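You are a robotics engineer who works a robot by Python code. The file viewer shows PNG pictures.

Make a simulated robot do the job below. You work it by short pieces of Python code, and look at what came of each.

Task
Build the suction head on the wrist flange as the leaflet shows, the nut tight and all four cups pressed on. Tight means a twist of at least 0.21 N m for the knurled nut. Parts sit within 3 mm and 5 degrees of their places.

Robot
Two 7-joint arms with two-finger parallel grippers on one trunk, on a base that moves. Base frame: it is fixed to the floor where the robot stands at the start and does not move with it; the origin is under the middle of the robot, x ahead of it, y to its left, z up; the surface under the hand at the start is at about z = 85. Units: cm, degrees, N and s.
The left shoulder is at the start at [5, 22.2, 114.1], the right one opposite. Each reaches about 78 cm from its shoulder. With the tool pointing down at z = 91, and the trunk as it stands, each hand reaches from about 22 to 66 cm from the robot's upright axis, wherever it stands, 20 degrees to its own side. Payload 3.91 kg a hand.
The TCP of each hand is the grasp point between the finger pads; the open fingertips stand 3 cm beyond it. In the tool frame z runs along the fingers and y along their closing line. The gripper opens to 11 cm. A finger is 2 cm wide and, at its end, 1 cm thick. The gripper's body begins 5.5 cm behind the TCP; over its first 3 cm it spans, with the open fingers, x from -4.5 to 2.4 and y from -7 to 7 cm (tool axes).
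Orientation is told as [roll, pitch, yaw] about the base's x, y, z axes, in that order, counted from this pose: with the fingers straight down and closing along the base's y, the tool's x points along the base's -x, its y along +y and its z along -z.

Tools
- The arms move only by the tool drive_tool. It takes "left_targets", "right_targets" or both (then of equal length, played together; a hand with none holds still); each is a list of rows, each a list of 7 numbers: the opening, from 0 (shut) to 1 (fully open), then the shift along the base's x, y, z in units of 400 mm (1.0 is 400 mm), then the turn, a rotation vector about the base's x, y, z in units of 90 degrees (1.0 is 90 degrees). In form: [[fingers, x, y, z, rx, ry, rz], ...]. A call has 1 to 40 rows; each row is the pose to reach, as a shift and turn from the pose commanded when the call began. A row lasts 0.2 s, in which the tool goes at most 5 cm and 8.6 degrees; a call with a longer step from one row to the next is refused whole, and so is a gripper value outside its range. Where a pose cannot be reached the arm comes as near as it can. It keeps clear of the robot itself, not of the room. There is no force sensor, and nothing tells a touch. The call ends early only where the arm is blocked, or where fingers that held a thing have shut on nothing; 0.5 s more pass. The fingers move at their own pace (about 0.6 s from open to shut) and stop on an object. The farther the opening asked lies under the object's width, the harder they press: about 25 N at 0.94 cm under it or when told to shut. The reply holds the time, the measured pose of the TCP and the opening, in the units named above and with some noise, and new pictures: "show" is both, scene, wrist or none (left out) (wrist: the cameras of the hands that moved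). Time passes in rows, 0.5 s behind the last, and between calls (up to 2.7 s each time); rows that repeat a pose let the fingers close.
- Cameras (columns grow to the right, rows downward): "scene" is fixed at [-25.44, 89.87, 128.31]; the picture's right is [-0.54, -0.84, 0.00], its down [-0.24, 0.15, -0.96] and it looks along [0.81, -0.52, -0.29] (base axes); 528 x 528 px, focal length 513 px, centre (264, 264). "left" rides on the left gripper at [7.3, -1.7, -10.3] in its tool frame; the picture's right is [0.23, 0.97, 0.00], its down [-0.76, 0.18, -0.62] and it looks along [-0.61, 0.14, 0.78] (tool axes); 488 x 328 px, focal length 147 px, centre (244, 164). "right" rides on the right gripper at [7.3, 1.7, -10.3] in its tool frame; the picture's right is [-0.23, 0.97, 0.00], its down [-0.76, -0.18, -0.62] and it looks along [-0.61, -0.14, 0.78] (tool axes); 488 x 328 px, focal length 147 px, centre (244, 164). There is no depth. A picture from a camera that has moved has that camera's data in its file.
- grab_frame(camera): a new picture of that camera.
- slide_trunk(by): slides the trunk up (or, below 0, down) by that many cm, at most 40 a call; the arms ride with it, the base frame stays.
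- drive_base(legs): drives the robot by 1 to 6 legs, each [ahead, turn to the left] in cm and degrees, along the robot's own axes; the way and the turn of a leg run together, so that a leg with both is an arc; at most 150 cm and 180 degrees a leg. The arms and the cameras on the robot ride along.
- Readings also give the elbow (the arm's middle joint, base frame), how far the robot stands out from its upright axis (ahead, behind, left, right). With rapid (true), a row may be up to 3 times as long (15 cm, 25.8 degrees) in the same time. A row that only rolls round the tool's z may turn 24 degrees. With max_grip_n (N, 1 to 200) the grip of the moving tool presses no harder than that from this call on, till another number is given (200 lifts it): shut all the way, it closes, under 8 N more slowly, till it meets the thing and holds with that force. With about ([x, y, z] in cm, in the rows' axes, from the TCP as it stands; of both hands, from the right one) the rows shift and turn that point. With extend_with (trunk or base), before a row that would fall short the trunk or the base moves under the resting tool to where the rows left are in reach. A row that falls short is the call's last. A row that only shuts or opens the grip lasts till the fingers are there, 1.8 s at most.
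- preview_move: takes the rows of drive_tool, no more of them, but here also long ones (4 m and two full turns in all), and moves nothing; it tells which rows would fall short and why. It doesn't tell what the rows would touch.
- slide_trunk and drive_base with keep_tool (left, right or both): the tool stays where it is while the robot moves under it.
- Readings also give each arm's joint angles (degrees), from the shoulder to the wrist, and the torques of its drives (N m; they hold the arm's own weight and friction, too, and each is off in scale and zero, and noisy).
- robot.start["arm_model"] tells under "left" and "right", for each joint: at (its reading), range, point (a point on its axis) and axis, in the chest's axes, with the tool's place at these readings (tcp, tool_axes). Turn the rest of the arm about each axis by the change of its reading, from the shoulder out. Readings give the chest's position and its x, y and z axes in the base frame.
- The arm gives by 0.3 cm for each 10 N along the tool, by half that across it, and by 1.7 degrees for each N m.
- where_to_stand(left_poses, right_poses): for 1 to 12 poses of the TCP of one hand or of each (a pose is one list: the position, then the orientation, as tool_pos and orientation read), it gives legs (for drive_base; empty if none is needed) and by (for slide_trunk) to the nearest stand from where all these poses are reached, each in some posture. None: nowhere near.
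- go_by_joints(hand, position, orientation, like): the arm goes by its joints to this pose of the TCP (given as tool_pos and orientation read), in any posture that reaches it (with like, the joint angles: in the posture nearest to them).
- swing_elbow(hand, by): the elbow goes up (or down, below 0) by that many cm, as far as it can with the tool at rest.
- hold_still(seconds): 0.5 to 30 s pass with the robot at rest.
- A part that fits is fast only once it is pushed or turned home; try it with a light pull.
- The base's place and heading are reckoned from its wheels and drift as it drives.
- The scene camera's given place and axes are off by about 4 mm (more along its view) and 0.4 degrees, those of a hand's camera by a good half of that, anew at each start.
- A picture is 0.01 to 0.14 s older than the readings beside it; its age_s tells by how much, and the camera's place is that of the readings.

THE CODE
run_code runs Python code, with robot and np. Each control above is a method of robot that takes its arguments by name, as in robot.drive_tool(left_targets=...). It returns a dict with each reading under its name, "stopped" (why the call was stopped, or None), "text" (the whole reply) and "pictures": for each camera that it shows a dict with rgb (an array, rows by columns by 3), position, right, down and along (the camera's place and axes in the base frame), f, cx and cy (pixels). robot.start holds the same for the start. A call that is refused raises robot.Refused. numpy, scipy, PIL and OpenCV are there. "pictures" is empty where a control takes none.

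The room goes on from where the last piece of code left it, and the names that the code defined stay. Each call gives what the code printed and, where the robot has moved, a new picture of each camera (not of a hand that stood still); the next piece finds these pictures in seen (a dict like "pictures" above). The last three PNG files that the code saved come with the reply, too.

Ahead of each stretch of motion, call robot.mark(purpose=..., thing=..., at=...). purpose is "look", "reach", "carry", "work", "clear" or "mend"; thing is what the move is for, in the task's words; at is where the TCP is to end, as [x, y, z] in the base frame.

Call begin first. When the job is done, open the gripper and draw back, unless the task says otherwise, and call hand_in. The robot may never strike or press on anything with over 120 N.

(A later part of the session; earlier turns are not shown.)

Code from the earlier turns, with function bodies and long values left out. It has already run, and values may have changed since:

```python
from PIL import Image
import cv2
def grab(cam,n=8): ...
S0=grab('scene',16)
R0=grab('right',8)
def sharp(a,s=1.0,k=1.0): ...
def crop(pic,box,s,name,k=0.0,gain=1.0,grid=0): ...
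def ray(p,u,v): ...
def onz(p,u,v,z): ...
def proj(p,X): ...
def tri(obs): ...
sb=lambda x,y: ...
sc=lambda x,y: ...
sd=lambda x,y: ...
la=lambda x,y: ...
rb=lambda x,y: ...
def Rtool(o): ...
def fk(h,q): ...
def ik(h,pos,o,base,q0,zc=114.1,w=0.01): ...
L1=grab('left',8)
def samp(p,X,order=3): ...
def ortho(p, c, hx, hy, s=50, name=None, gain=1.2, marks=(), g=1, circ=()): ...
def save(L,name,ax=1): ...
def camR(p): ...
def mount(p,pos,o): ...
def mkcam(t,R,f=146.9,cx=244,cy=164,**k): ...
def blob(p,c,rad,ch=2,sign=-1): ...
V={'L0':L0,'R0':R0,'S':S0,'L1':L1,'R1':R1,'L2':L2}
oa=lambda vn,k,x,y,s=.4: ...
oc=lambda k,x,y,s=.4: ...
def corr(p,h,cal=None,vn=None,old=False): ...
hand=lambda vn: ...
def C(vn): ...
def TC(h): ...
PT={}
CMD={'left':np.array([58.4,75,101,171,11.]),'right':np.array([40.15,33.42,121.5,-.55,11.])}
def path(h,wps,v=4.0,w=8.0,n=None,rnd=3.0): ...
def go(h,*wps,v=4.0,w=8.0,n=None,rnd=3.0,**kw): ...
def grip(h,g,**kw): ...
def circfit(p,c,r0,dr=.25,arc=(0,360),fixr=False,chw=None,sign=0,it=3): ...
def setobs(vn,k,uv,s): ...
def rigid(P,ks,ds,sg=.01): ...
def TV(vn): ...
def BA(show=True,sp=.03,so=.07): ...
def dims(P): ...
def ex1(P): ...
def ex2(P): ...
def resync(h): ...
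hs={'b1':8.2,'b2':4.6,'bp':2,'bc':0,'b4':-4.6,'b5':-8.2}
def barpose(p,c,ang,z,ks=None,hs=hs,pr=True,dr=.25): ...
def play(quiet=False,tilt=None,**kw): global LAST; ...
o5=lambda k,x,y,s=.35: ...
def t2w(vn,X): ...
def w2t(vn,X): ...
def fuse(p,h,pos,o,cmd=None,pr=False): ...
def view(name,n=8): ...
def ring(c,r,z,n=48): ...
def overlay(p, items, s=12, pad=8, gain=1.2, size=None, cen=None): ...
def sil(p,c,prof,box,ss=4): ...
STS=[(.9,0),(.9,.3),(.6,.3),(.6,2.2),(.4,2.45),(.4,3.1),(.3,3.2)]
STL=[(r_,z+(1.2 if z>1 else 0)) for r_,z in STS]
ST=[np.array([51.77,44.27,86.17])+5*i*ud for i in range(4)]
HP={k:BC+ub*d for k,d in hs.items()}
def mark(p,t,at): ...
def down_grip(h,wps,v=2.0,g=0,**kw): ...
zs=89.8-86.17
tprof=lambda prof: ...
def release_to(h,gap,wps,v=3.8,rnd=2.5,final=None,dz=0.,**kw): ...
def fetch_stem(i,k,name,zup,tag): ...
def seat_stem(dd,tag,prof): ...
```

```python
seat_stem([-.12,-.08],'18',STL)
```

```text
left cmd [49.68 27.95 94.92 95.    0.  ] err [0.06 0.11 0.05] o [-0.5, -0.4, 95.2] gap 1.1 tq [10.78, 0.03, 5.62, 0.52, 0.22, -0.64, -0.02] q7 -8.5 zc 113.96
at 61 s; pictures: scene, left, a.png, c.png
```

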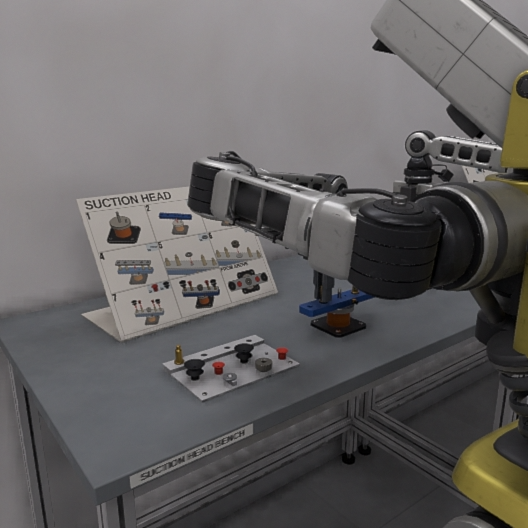

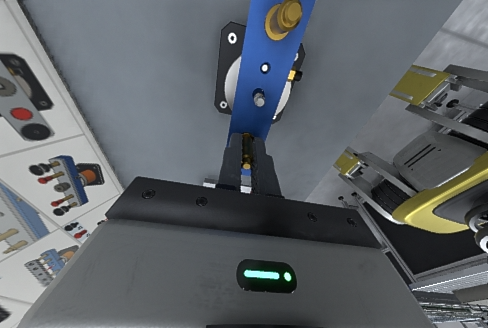

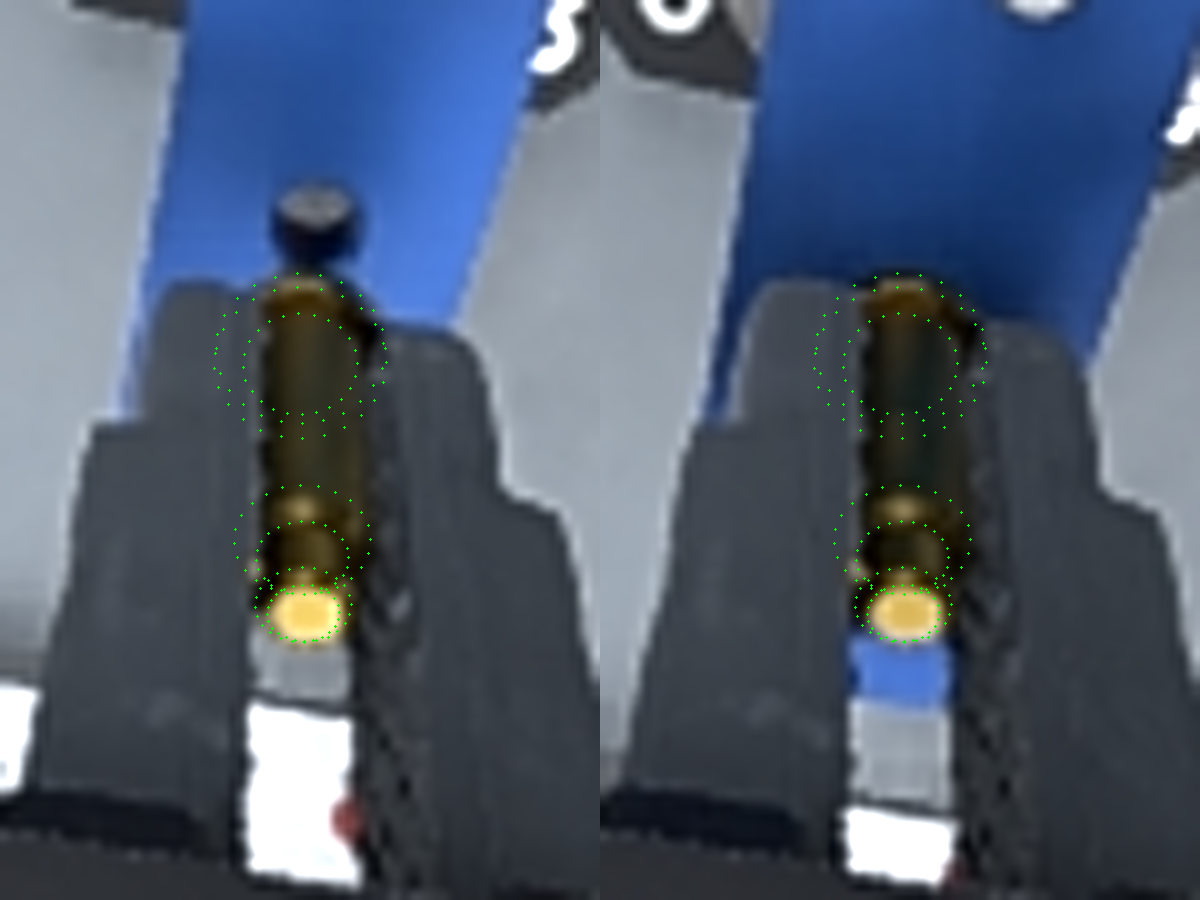

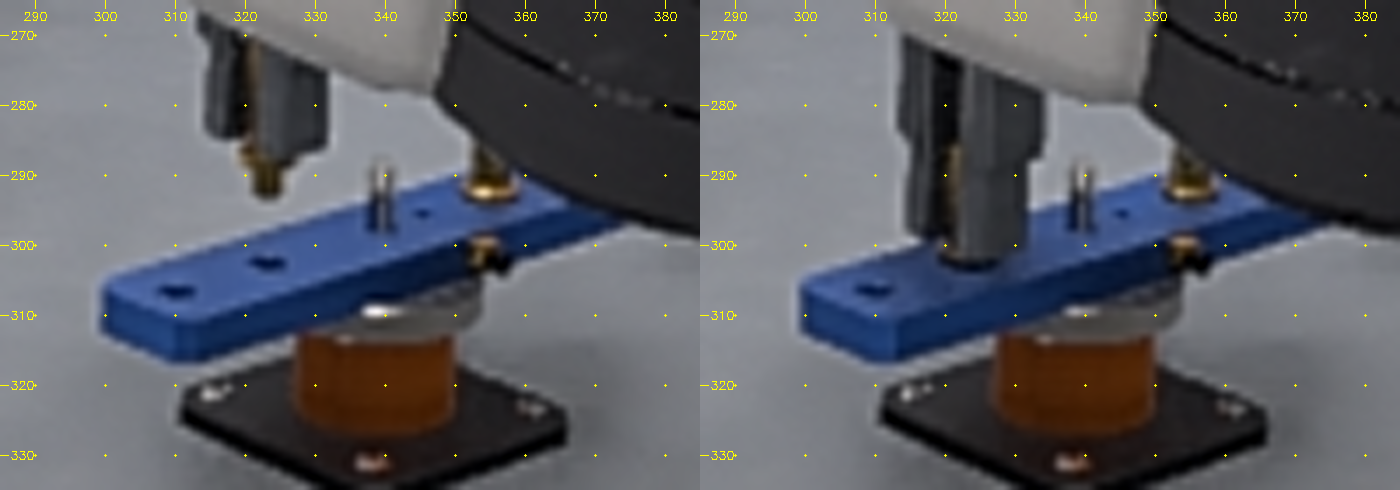

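```python
i,k,name,tag=3,'b5','second short brass stem','19'
s=ST[i];t=HP[k]
mark("reach",name,[s[0],s[1],89.8])
release_to('left',2.6,[[None,None,100],[s[0],s[1]-5,99],[s[0],s[1],95],[s[0]-.02,s[1],89.8]],tilt={'left':[.3,.25]})
grip('left',0);view('L'+tag+'a')
mark("carry",name+" into its hole in the bar",[t[0],t[1],94.95])
go('left',[None,None,98.5],[t[0],t[1]+2.5,98.8],[t[0]-.06,t[1]-.03,98.0],v=3.2,rnd=4)
view('L'+tag+'b');view('S'+tag)
save([overlay(TV(n),[([0,0,zs],tprof(STS))],12,size=(60,70),gain=1.8) for n in('L'+tag+'a','L'+tag+'b')],'a.png')
p=C('L'+tag+'b');ortho(p,[50.3,t[1]-3,91.3],4,9,70,'b.png',circ=[(*HP[k][:2],.55) for k in HP])
c,rr,e=circfit(p,[t[0],t[1],91.3],.55,.25,arc=(130,410),fixr=True,chw=[0,0,1],sign=1);w=t2w('L'+tag+'b',[0,0.04,4.6]);print('hole',c,rr,e,'stem',w,'diff',(c-w)[:2])
crop(V['L19a'],(200,20,400,200),6,'c.png',.3,1.1,10);
```

```text
left cmd [50.39 59.21 89.8  95.    2.6 ] err [ 0.19 -0.05  0.03] o [-0.2, -0.6, 95.0] gap 2.61 tq [8.37, 0.86, 5.94, 0.32, -0.01, -0.05, 0.04] q7 -46.2 zc 113.98
left cmd [50.39 59.21 89.8  95.    0.  ] err [ 0.16 -0.06  0.  ] o [-0.2, -0.6, 95.0] gap 1.04 tq [8.81, -0.1, 6.18, 0.21, 0.09, 0.06, -0.06] q7 -46.1 zc 113.98
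left cmd [49.39 31.62 98.   95.    0.  ] err [-0.09 -0.07 -0.09] o [-0.2, -0.6, 95.0] gap 1.04 tq [11.22, 1.3, 6.08, -0.13, 0.01, -0.02, -0.01] q7 -10.2 zc 113.98
hole [49.368 31.381 91.3  ] 0.55 0.034068519995176016 stem [49.32  31.633 93.348] diff [ 0.048 -0.252]
at 69 s; pictures: scene, left, a.png, b.png, c.png
```

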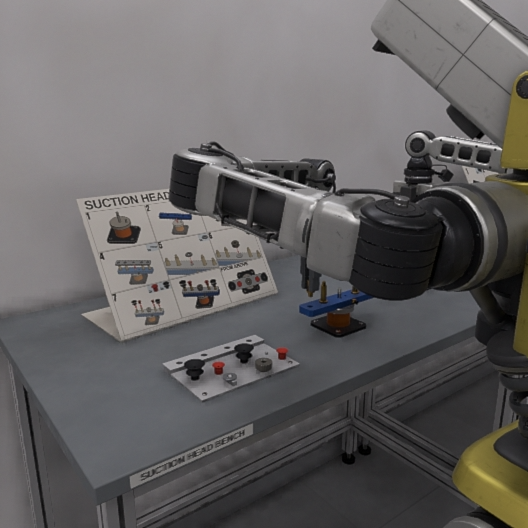

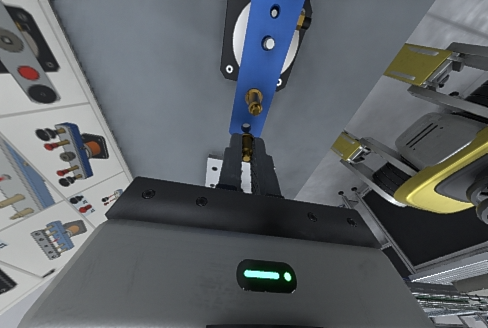

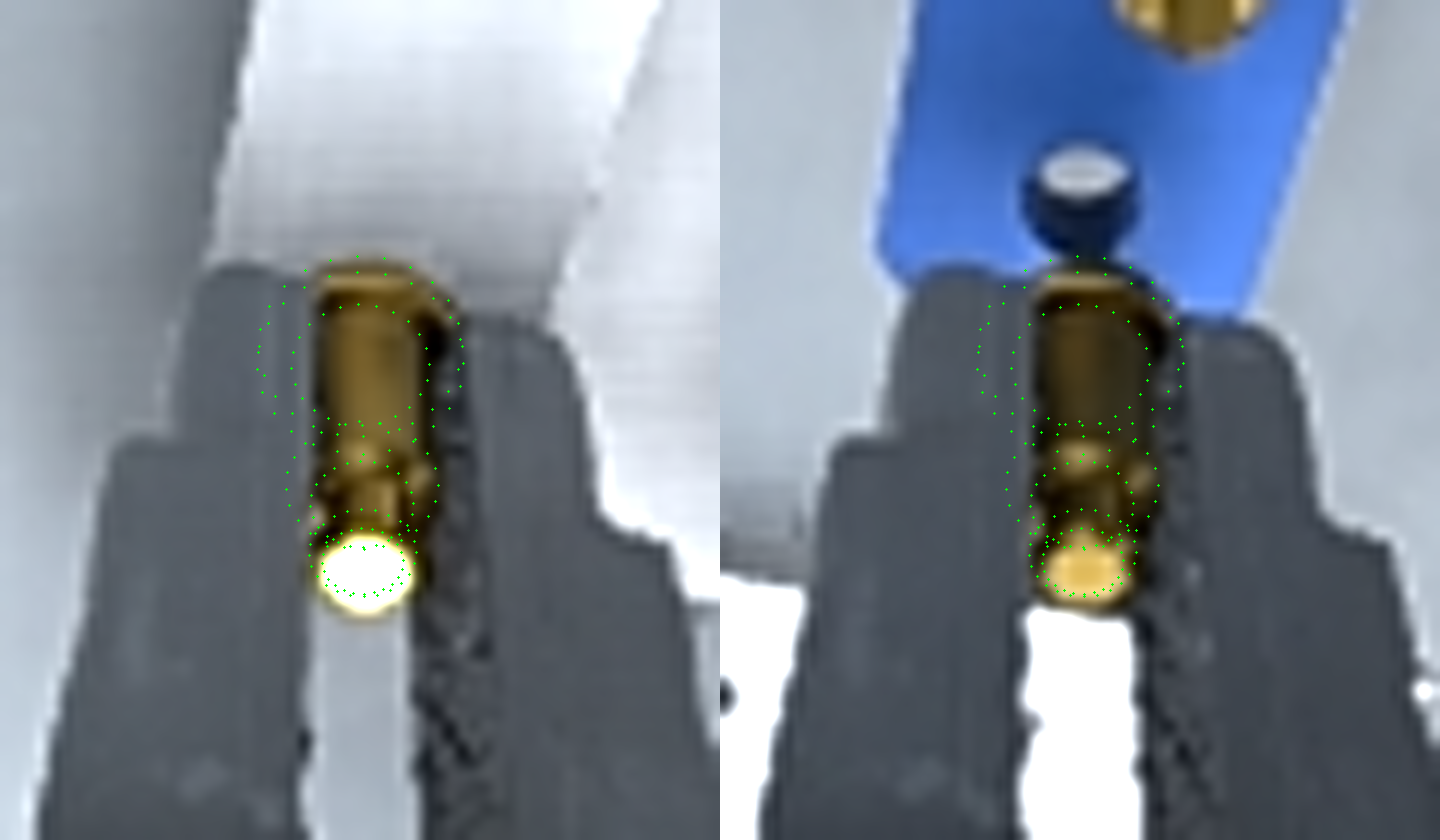

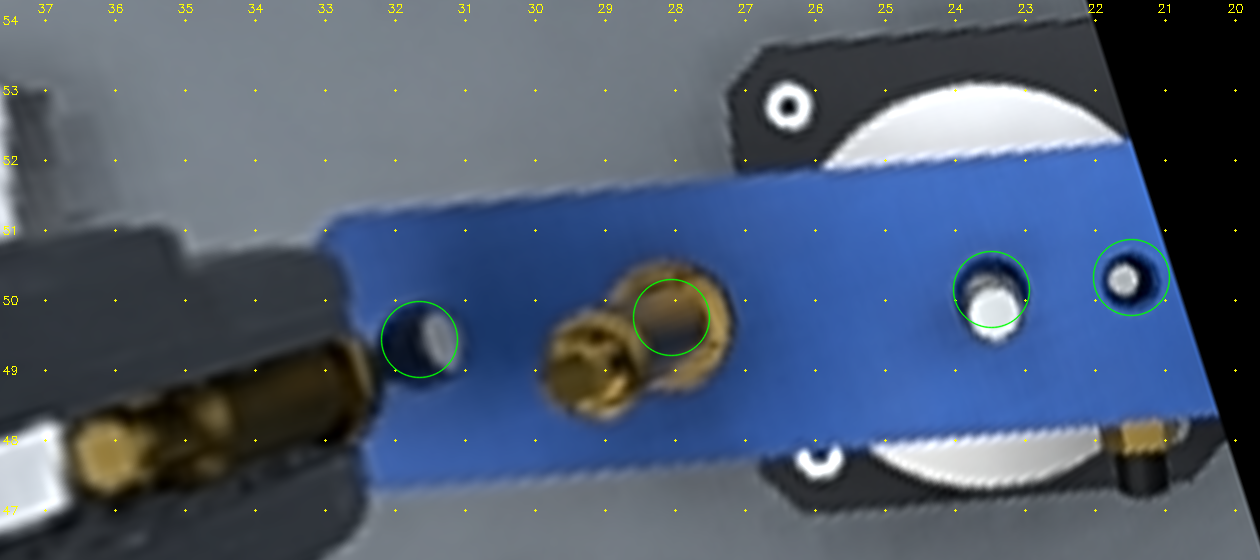

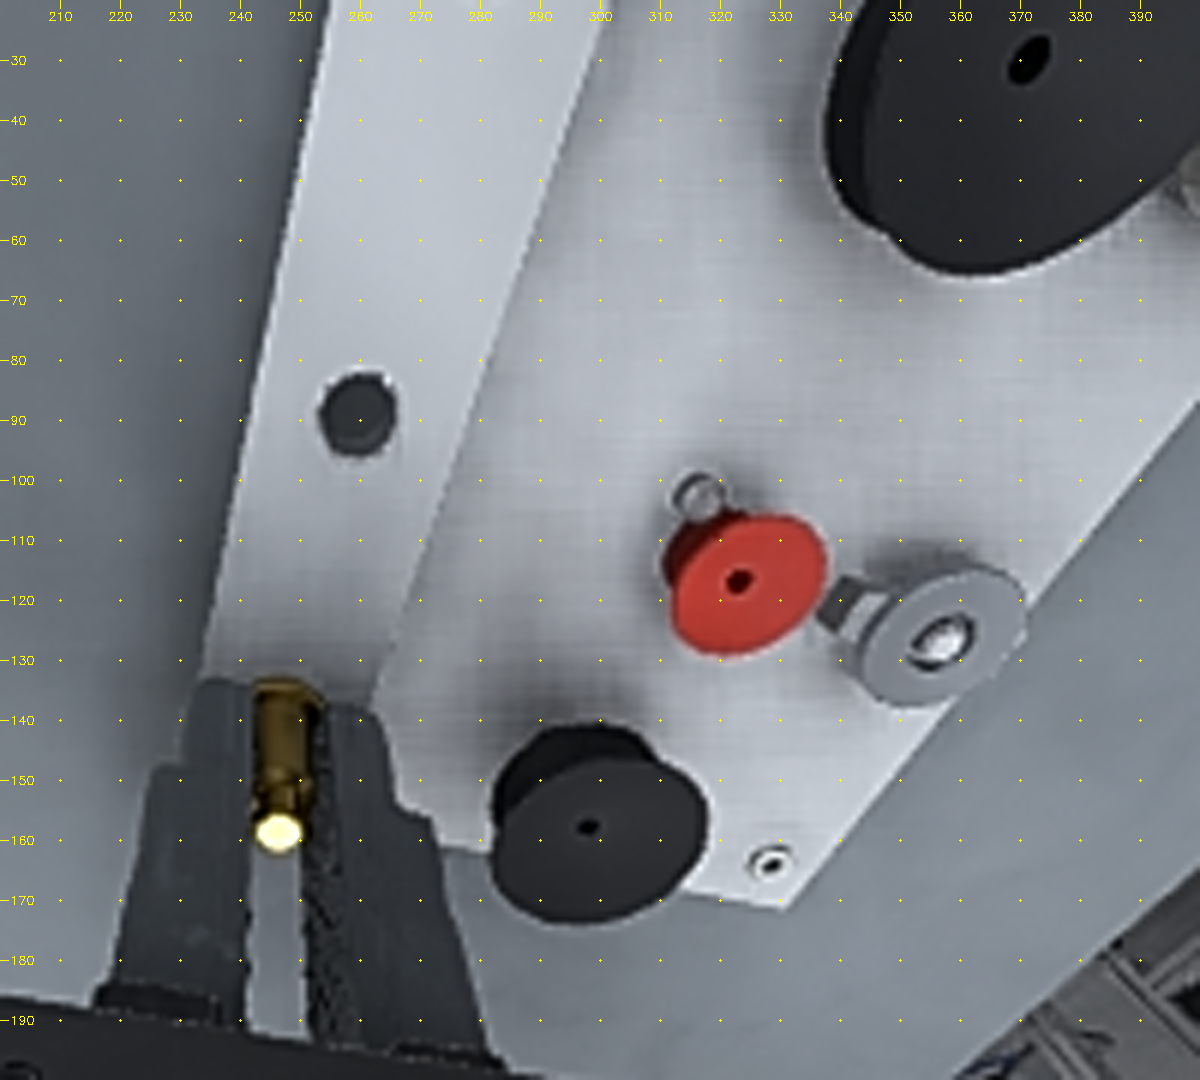

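```python
seat_stem([.04,-.03],'19',STS)
p=C('L19a');ortho(p,[43,55,86.45],5,6,90,'b.png',g=1)
```

```text
left cmd [49.43 31.59 94.92 95.    0.  ] err [ 0.01  0.01 -0.01] o [-0.3, -0.6, 94.9] gap 1.04 tq [11.31, 0.34, 6.13, -0.37, 0.08, 0.04, -0.07] q7 -9.9 zc 113.98
at 70 s; pictures: scene, left, a.png, c.png, b.png
```

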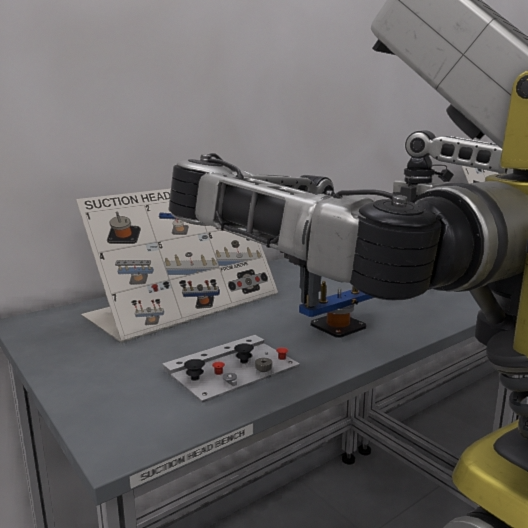

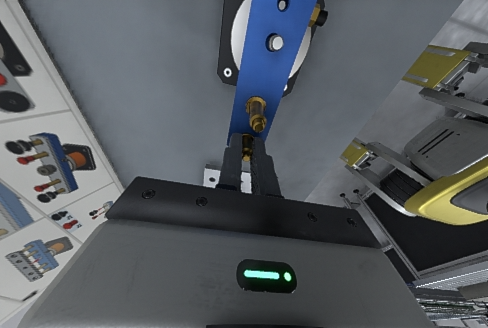

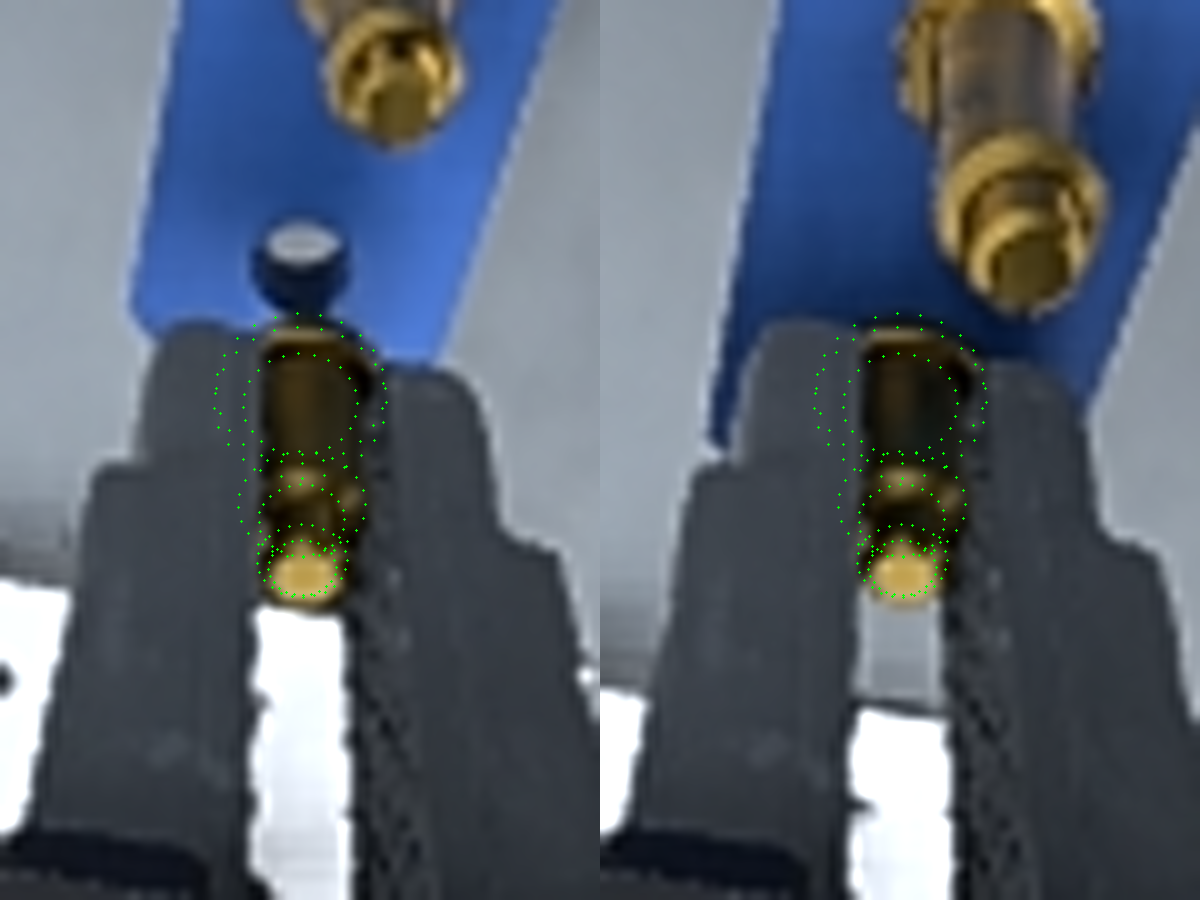

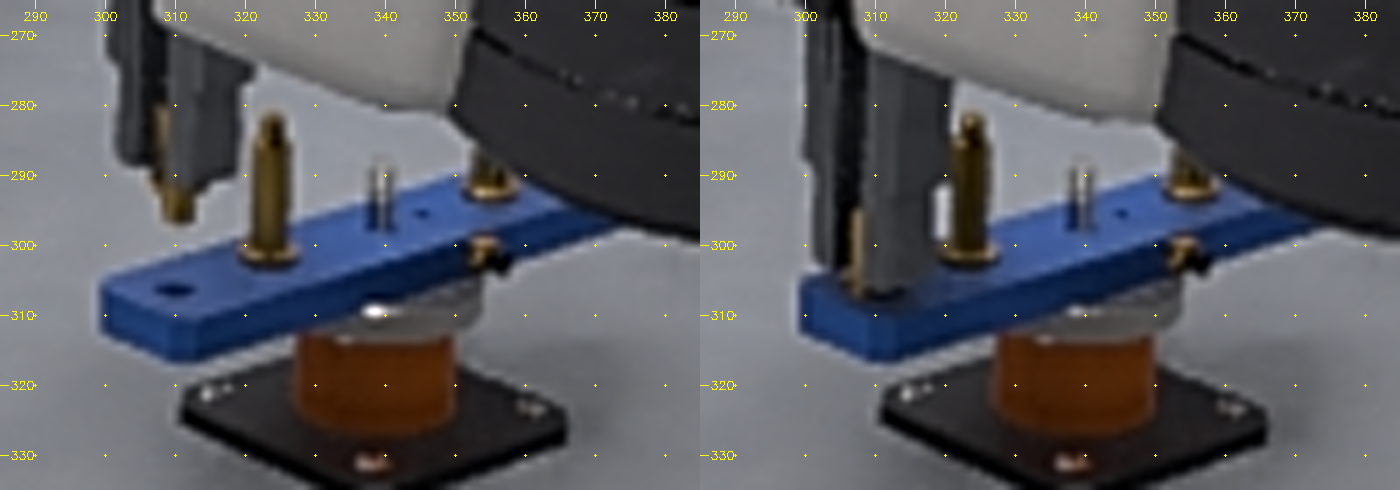

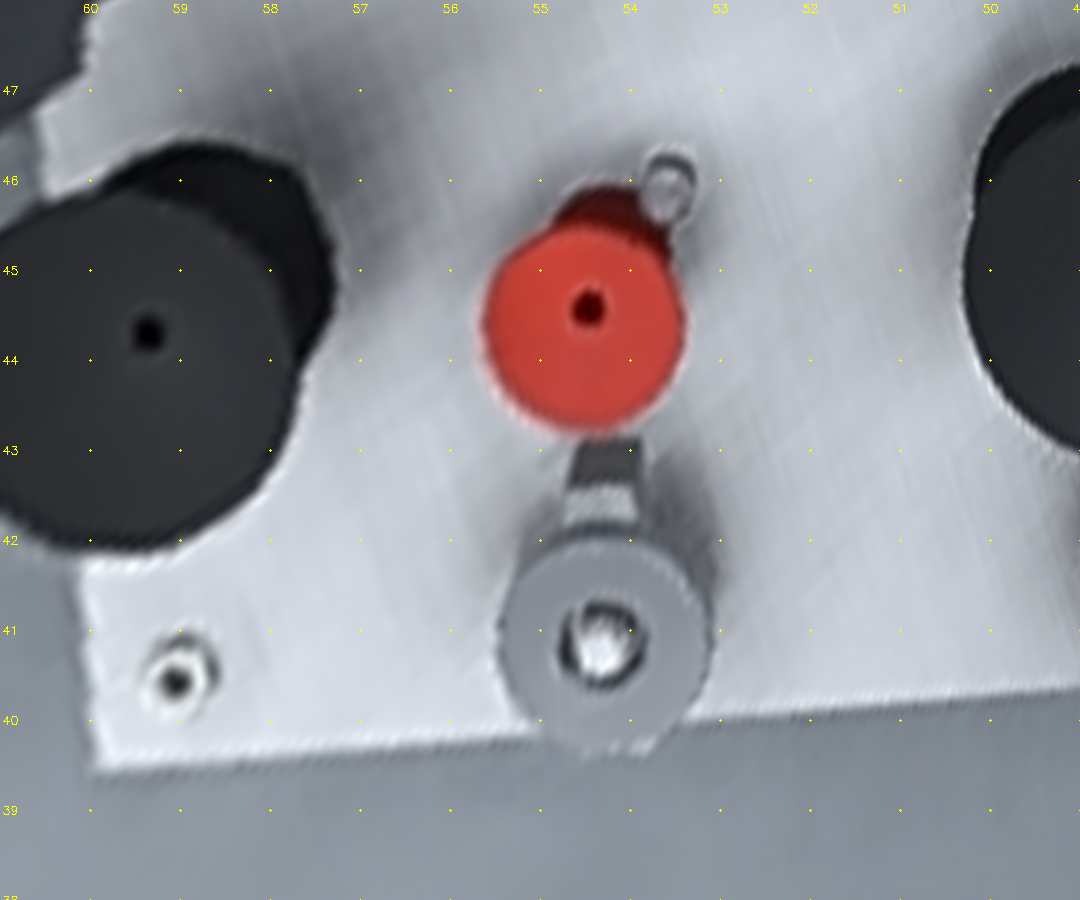

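```python
pc=PT['pl3'];d=PT['pl5']-PT['pl1'];up=d/np.linalg.norm(d);vp=np.array([-up[1],up[0],0]);print(pc,np.degrees(np.arctan2(up[1],up[0])))
def loc(X): return np.array([(X-pc)@up,(X-pc)@vp,X[2]]).round(2)
for uv in [(381,294),(397,300.3),(437,287),(433.5,285),(433.5,283)]:
    print(uv,[loc(onz(C('S'),*uv,z)) for z in(84.9,85.2,85.5,86)])
def boxov(p,boxes,box,s,gain=2.5):
    a=crop(p,box,s,'t.png',0,gain)
    for (l,w,z) in boxes:
        Q=np.array([[*(pc+a_*l*up+b_*w*vp)[:2],z] for a_,b_ in((1,1),(1,-1),(-1,-1),(-1,1))]);q=(proj(p,Q)-box[:2])*s
        cv2.polylines(a,[q.round().astype(np.int32)],True,(0,200,0),1)
    return a
B=[(9.7,2,pc[2]),(8.5,2.3,84.9)]
save([crop(S0,(372,268,448,308),16,'a.png',0,6),boxov(C('S'),B,(372,268,448,308),16,1.6)],'a.png',0)
save([crop(L1,(0,105,80,140),15,'a1.png',0,5),crop(R0,(185,140,265,175),15,'a1.png',0,5)],'b.png',0)
import os;os.remove('t.png');os.remove('a1.png')
```

```text
[57.821 -5.851 86.884] -84.82381612970653
(381, 294) [array([-7.46,  2.68, 84.9 ]), array([-8.12,  2.14, 85.2 ]), array([-8.78,  1.6 , 85.5 ]), array([-9.88,  0.7 , 86.  ])]
(397, 300.3) [array([-7.86, -2.57, 84.9 ]), array([-8.51, -3.07, 85.2 ]), array([-9.17, -3.57, 85.5 ]), array([-10.26,  -4.41,  86.  ])]
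(437, 287) [array([ 8.03, -2.53, 84.9 ]), array([ 7.26, -3.03, 85.2 ]), array([ 6.49, -3.54, 85.5 ]), array([ 5.22, -4.38, 86.  ])]
(433.5, 285) [array([ 8.67, -1.03, 84.9 ]), array([ 7.9 , -1.54, 85.2 ]), array([ 7.13, -2.05, 85.5 ]), array([ 5.84, -2.91, 86.  ])]
(433.5, 283) [array([10.05, -0.04, 84.9 ]), array([ 9.27, -0.56, 85.2 ]), array([ 8.49, -1.09, 85.5 ]), array([ 7.19, -1.95, 86.  ])]
at 70 s; pictures: a.png, b.png
```

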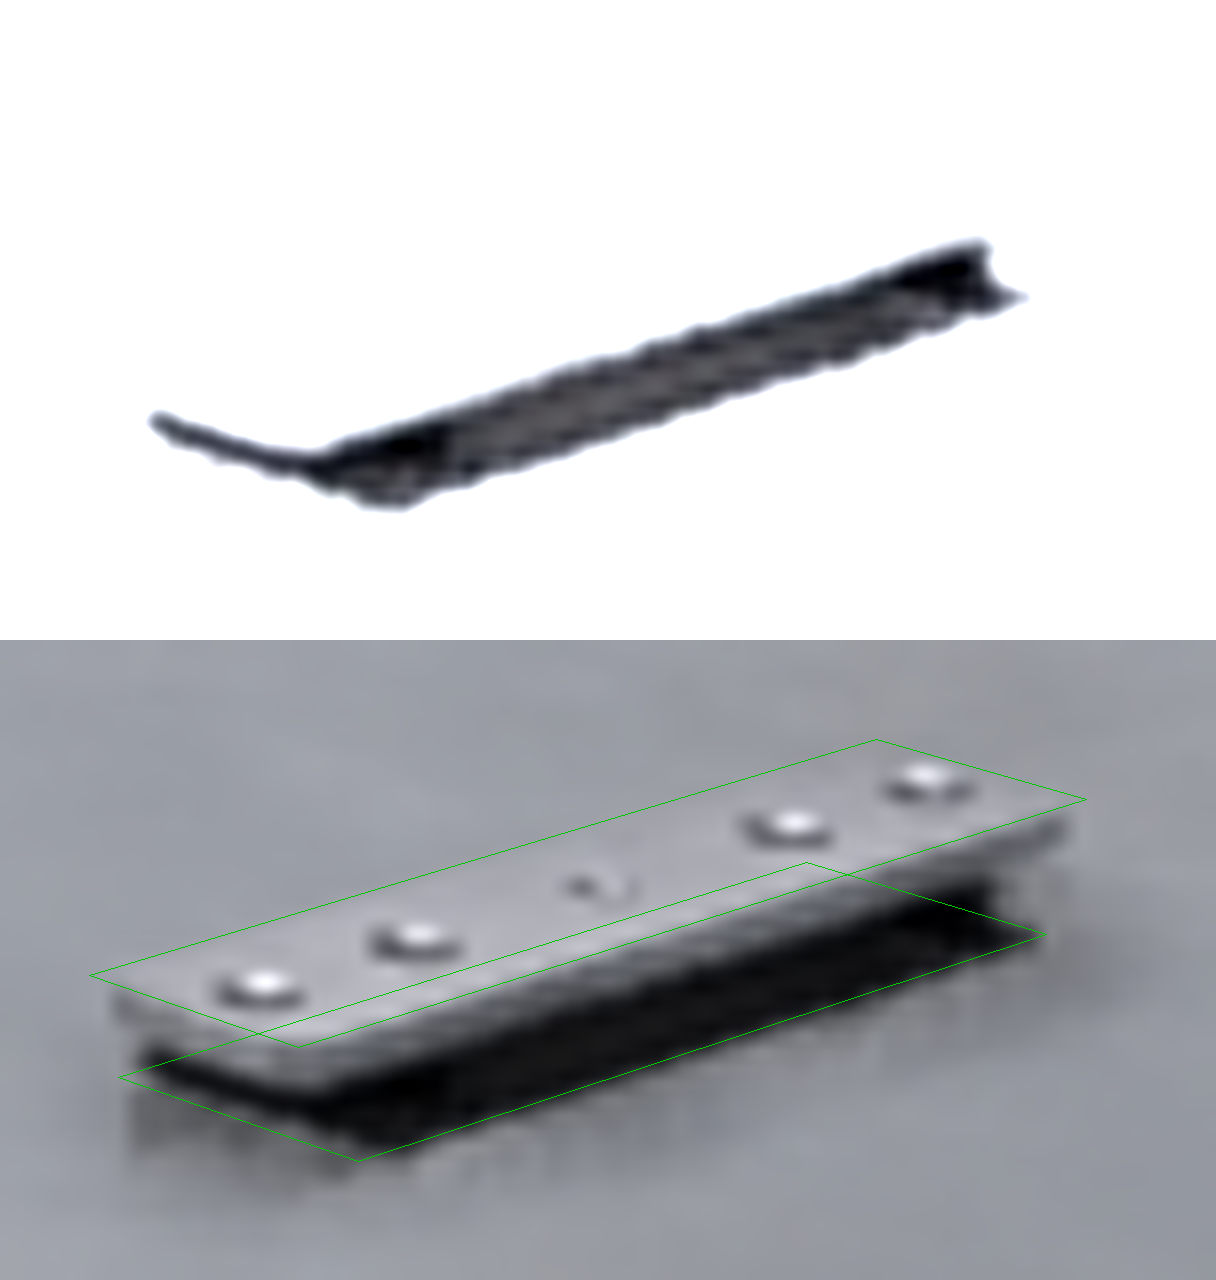

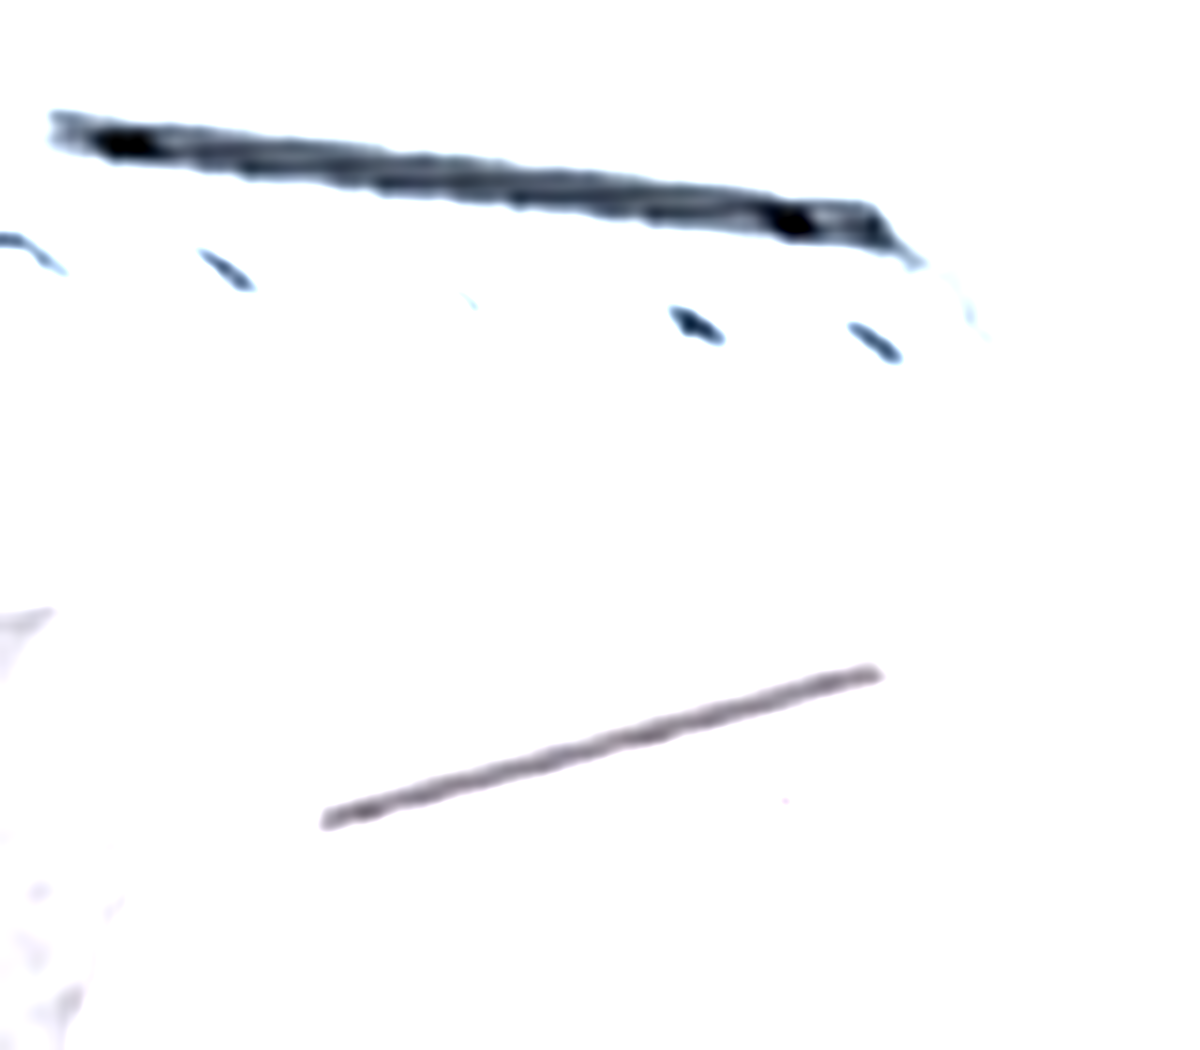

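```python
W=np.array([40.86,54.28,86.45])
mark("reach","grey clamp plate (right hand); the left hand goes to above the washer",[pc[0],pc[1],89.1])
h='left';q=CMD[h].copy();q[4]=2.6;c0=CMD[h].copy();CMD[h]=q.copy()
pl_=np.r_[[q,q,q],path(h,[[None,None,99.5],[46,41,99.5,125,3.6],[W[0],W[1],95,185.2,3.6]],3.8,rnd=2)];CMD[h]=c0
pr_=path('right',[[pc[0],pc[1],95,95.15,5.6],[pc[0],pc[1],89.1,95.15,5.6]],n=14)
play(left=pl_,right=pr_,tilt={'left':[-.55,.2]})
view('R3');view('L20');view('S20')
grip('right',0);view('R4')
ph={'pl5':8.2,'pl4':4.6,'pl3':0,'pl2':-4.6}
barpose(C('R3'),pc,-84.85,pc[2],hs=ph)
barpose(TV('R4'),[0,0],0,2.22,hs=ph)
save([ortho(TV(n),[2,0,2.22],8,4,60,gain=1) for n in('R3','R4')],'a.png')
ortho(C('L20'),[44,51,86.45],7,11,60,'b.png')
crop(V['S20'],(285,255,455,345),8,'c.png',.4,1.5,10);
```

```text
left cmd [ 40.86  54.28  95.   185.2    3.6 ] err [ 0.05 -0.01  0.04] o [0.3, -0.3, -174.7] gap 3.66 tq [6.17, -1.19, 5.34, 0.31, 0.0, 0.13, 0.01] q7 61.1 zc 114.04
right cmd [57.82 -5.85 89.1  95.15  5.6 ] err [0.02 0.09 0.02] o [0.0, 0.0, 95.3] gap 5.55 tq [13.32, 0.92, 6.26, 0.65, 0.07, 0.0, 0.04] q7 -68.2 zc 114.04
right cmd [57.82 -5.85 89.1  95.15  0.  ] err [0.04 0.08 0.02] o [-0.1, 0.0, 95.3] gap 4.0 tq [13.18, 0.98, 6.16, 0.28, 0.04, 0.05, 0.01] q7 -68.1 zc 114.04
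  pl5 [ 58.52  -13.95   86.884] 0.734 0.005
  pl4 [ 58.184 -10.397  86.884] 0.692 0.006
  pl3 [57.777 -5.804 86.884] 0.48 0.008
  pl2 [57.329 -1.266 86.884] 0.633 0.012
centre [57.763 -5.821] ang -84.67 scale 0.9961
  pl5 [ 8.166 -0.028  2.22 ] 0.736 0.004
  pl4 [ 4.592 -0.009  2.22 ] 0.696 0.006
  pl3 [-0.006 -0.019  2.22 ] 0.479 0.007
  pl2 [-4.557  0.016  2.22 ] 0.627 0.014
centre [ 0.01  -0.004] ang -0.17 scale 0.9946
at 75 s; pictures: scene, right, left, a.png, b.png, c.png
```

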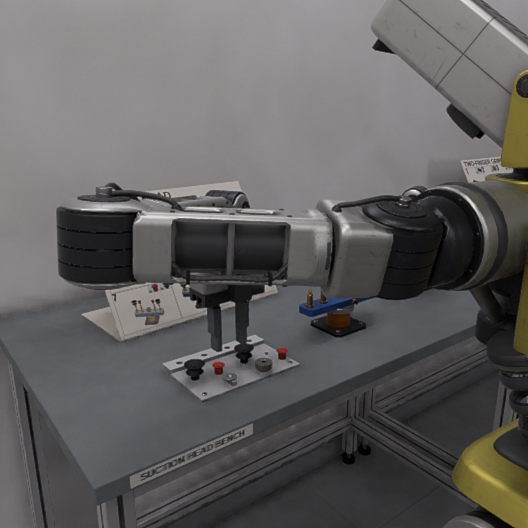

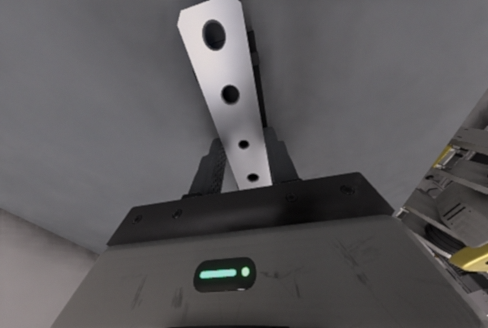

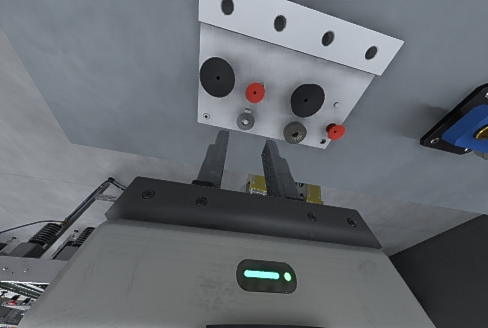

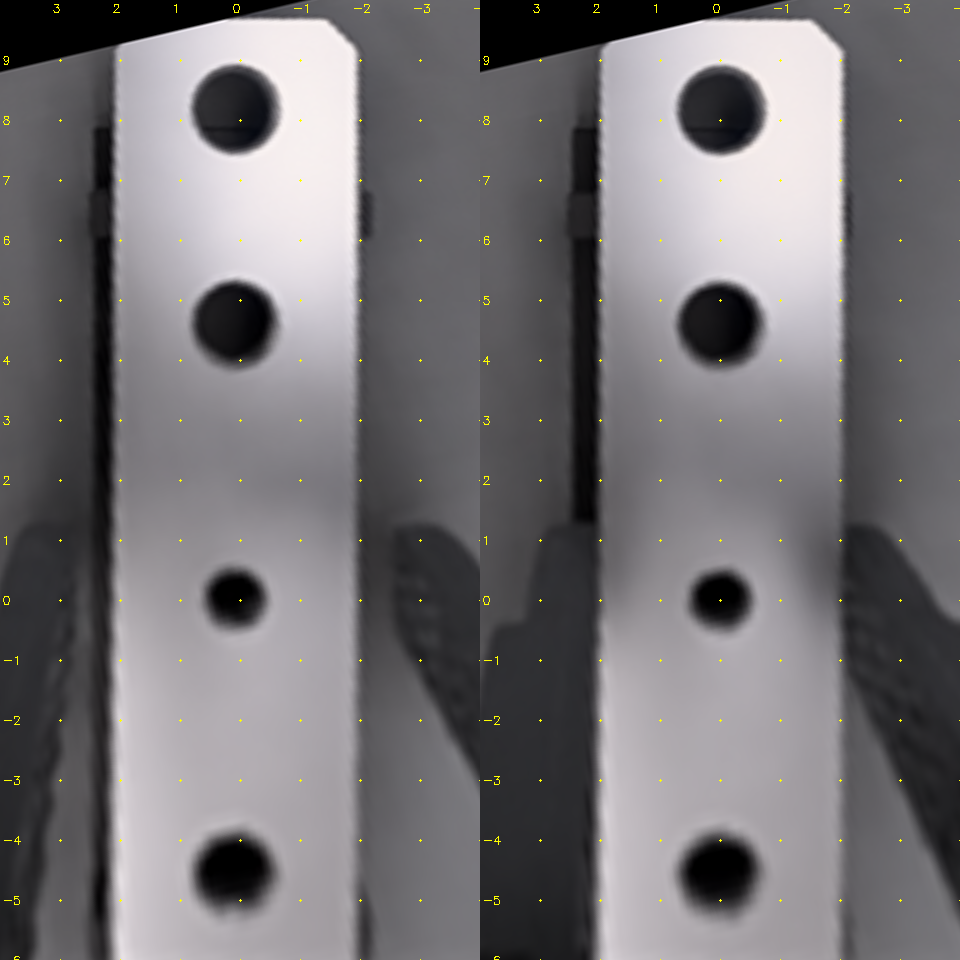

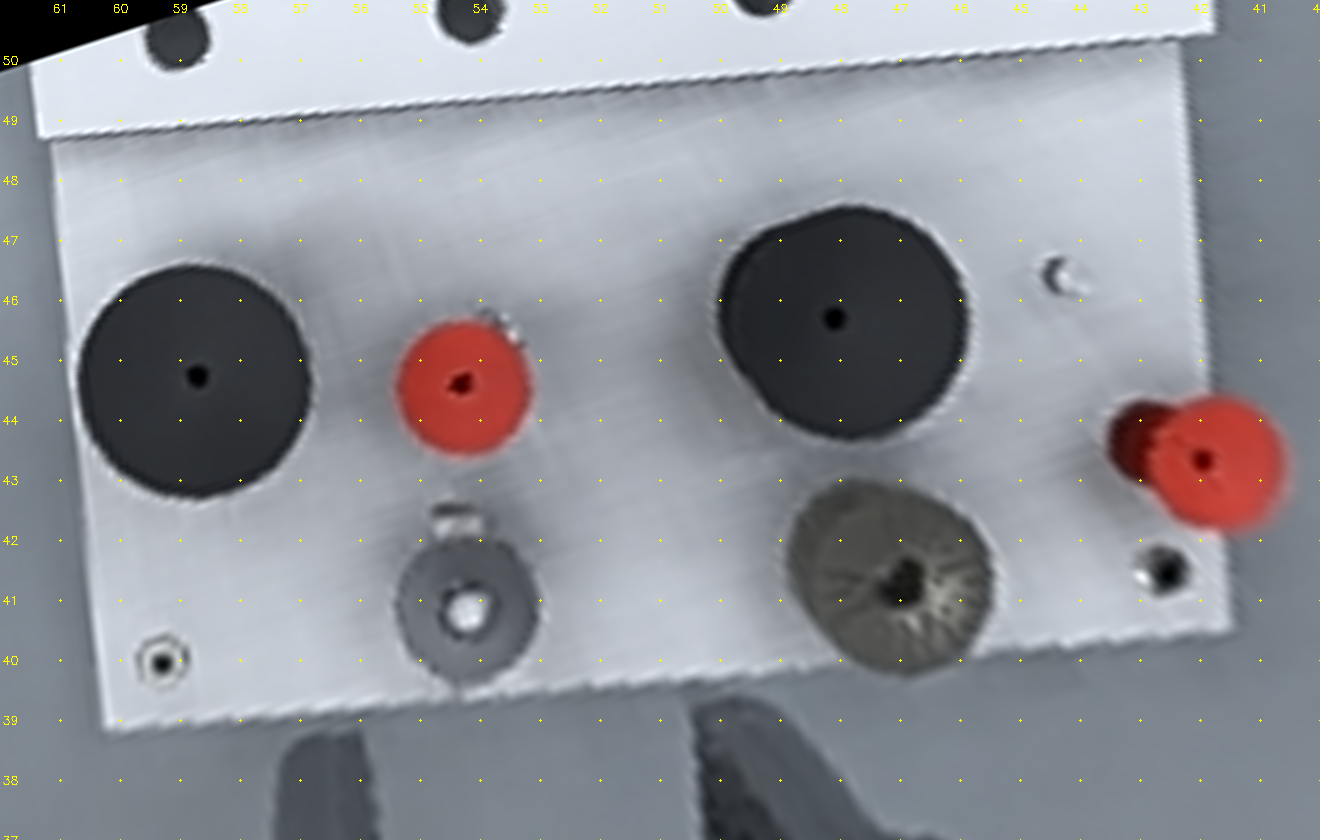

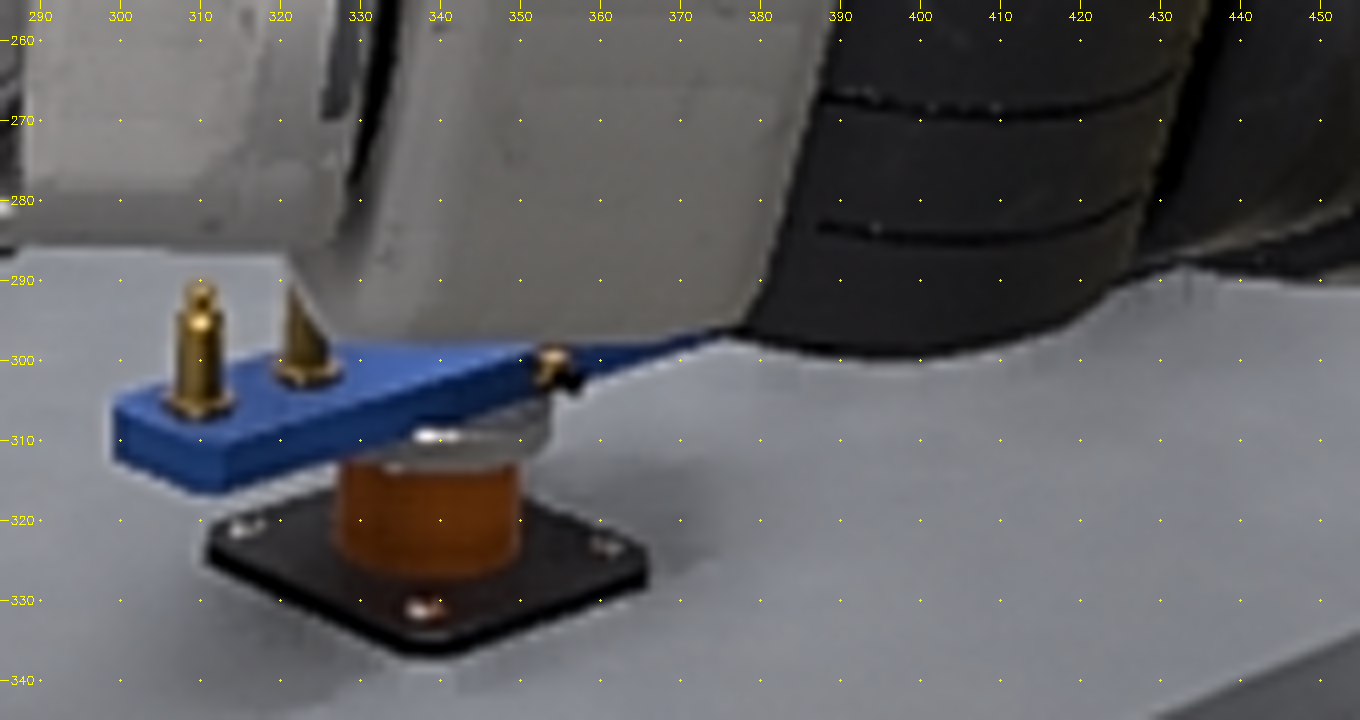

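```python
BC=np.array([50.13,23.46,91.3])
mark("carry","grey clamp plate over the four stems",[BC[0],BC[1],94.5])
go('right',[None,None,98.5],[52,14,100.3],[BC[0],BC[1]-.03,99.3,95.3],v=2.8,rnd=5)
view('R5');view('S21')
barpose(TV('R5'),[0,0],0,2.28,hs=ph)
ub=np.array([np.cos(np.radians(-84.75)),np.sin(np.radians(-84.75)),0]);HP={k:BC+ub*d for k,d in hs.items()}
top=lambda prof:prof[-1:]
Image.fromarray(overlay(C('R5'),[(HP['b1'],top(STS)),(HP['b2'],top(STL)),(HP['b4'],top(STL))],6,pad=22)).save('a.png')
ortho(C('R5'),[50.3,21,95.7],3.5,9,80,'b.png',circ=[(*HP[k][:2],.3) for k in('b2','b4')])
print([t2w('R5',[d-.03,0,2.8]) for d in(8.2,4.6,0,-4.6)],HP)
```

```text
right cmd [50.13 23.43 99.3  95.3   0.  ] err [0.07 0.01 0.01] o [-0.1, 0.2, 95.1] gap 4.01 tq [13.69, 0.79, 6.79, 0.15, 0.12, 0.06, -0.03] q7 -21.9 zc 114.0
  pl5 [ 8.166 -0.034  2.28 ] 0.745 0.005
  pl4 [ 4.562 -0.044  2.28 ] 0.724 0.006
  pl3 [-0.034 -0.021  2.28 ] 0.509 0.006
  pl2 [-4.617 -0.03   2.28 ] 0.673 0.018
centre [-0.028 -0.031] ang -0.05 scale 0.9987
[array([50.889, 15.293, 96.533]), array([50.571, 18.879, 96.523]), array([50.165, 23.461, 96.511]), array([49.759, 28.043, 96.498])] {'b1': array([50.88 , 15.294, 91.3  ]), 'b2': array([50.551, 18.879, 91.3  ]), 'bp': array([50.313, 21.468, 91.3  ]), 'bc': array([50.13, 23.46, 91.3 ]), 'b4': array([49.709, 28.041, 91.3  ]), 'b5': array([49.38 , 31.626, 91.3  ])}
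at 79 s; pictures: scene, right, a.png, b.png
```

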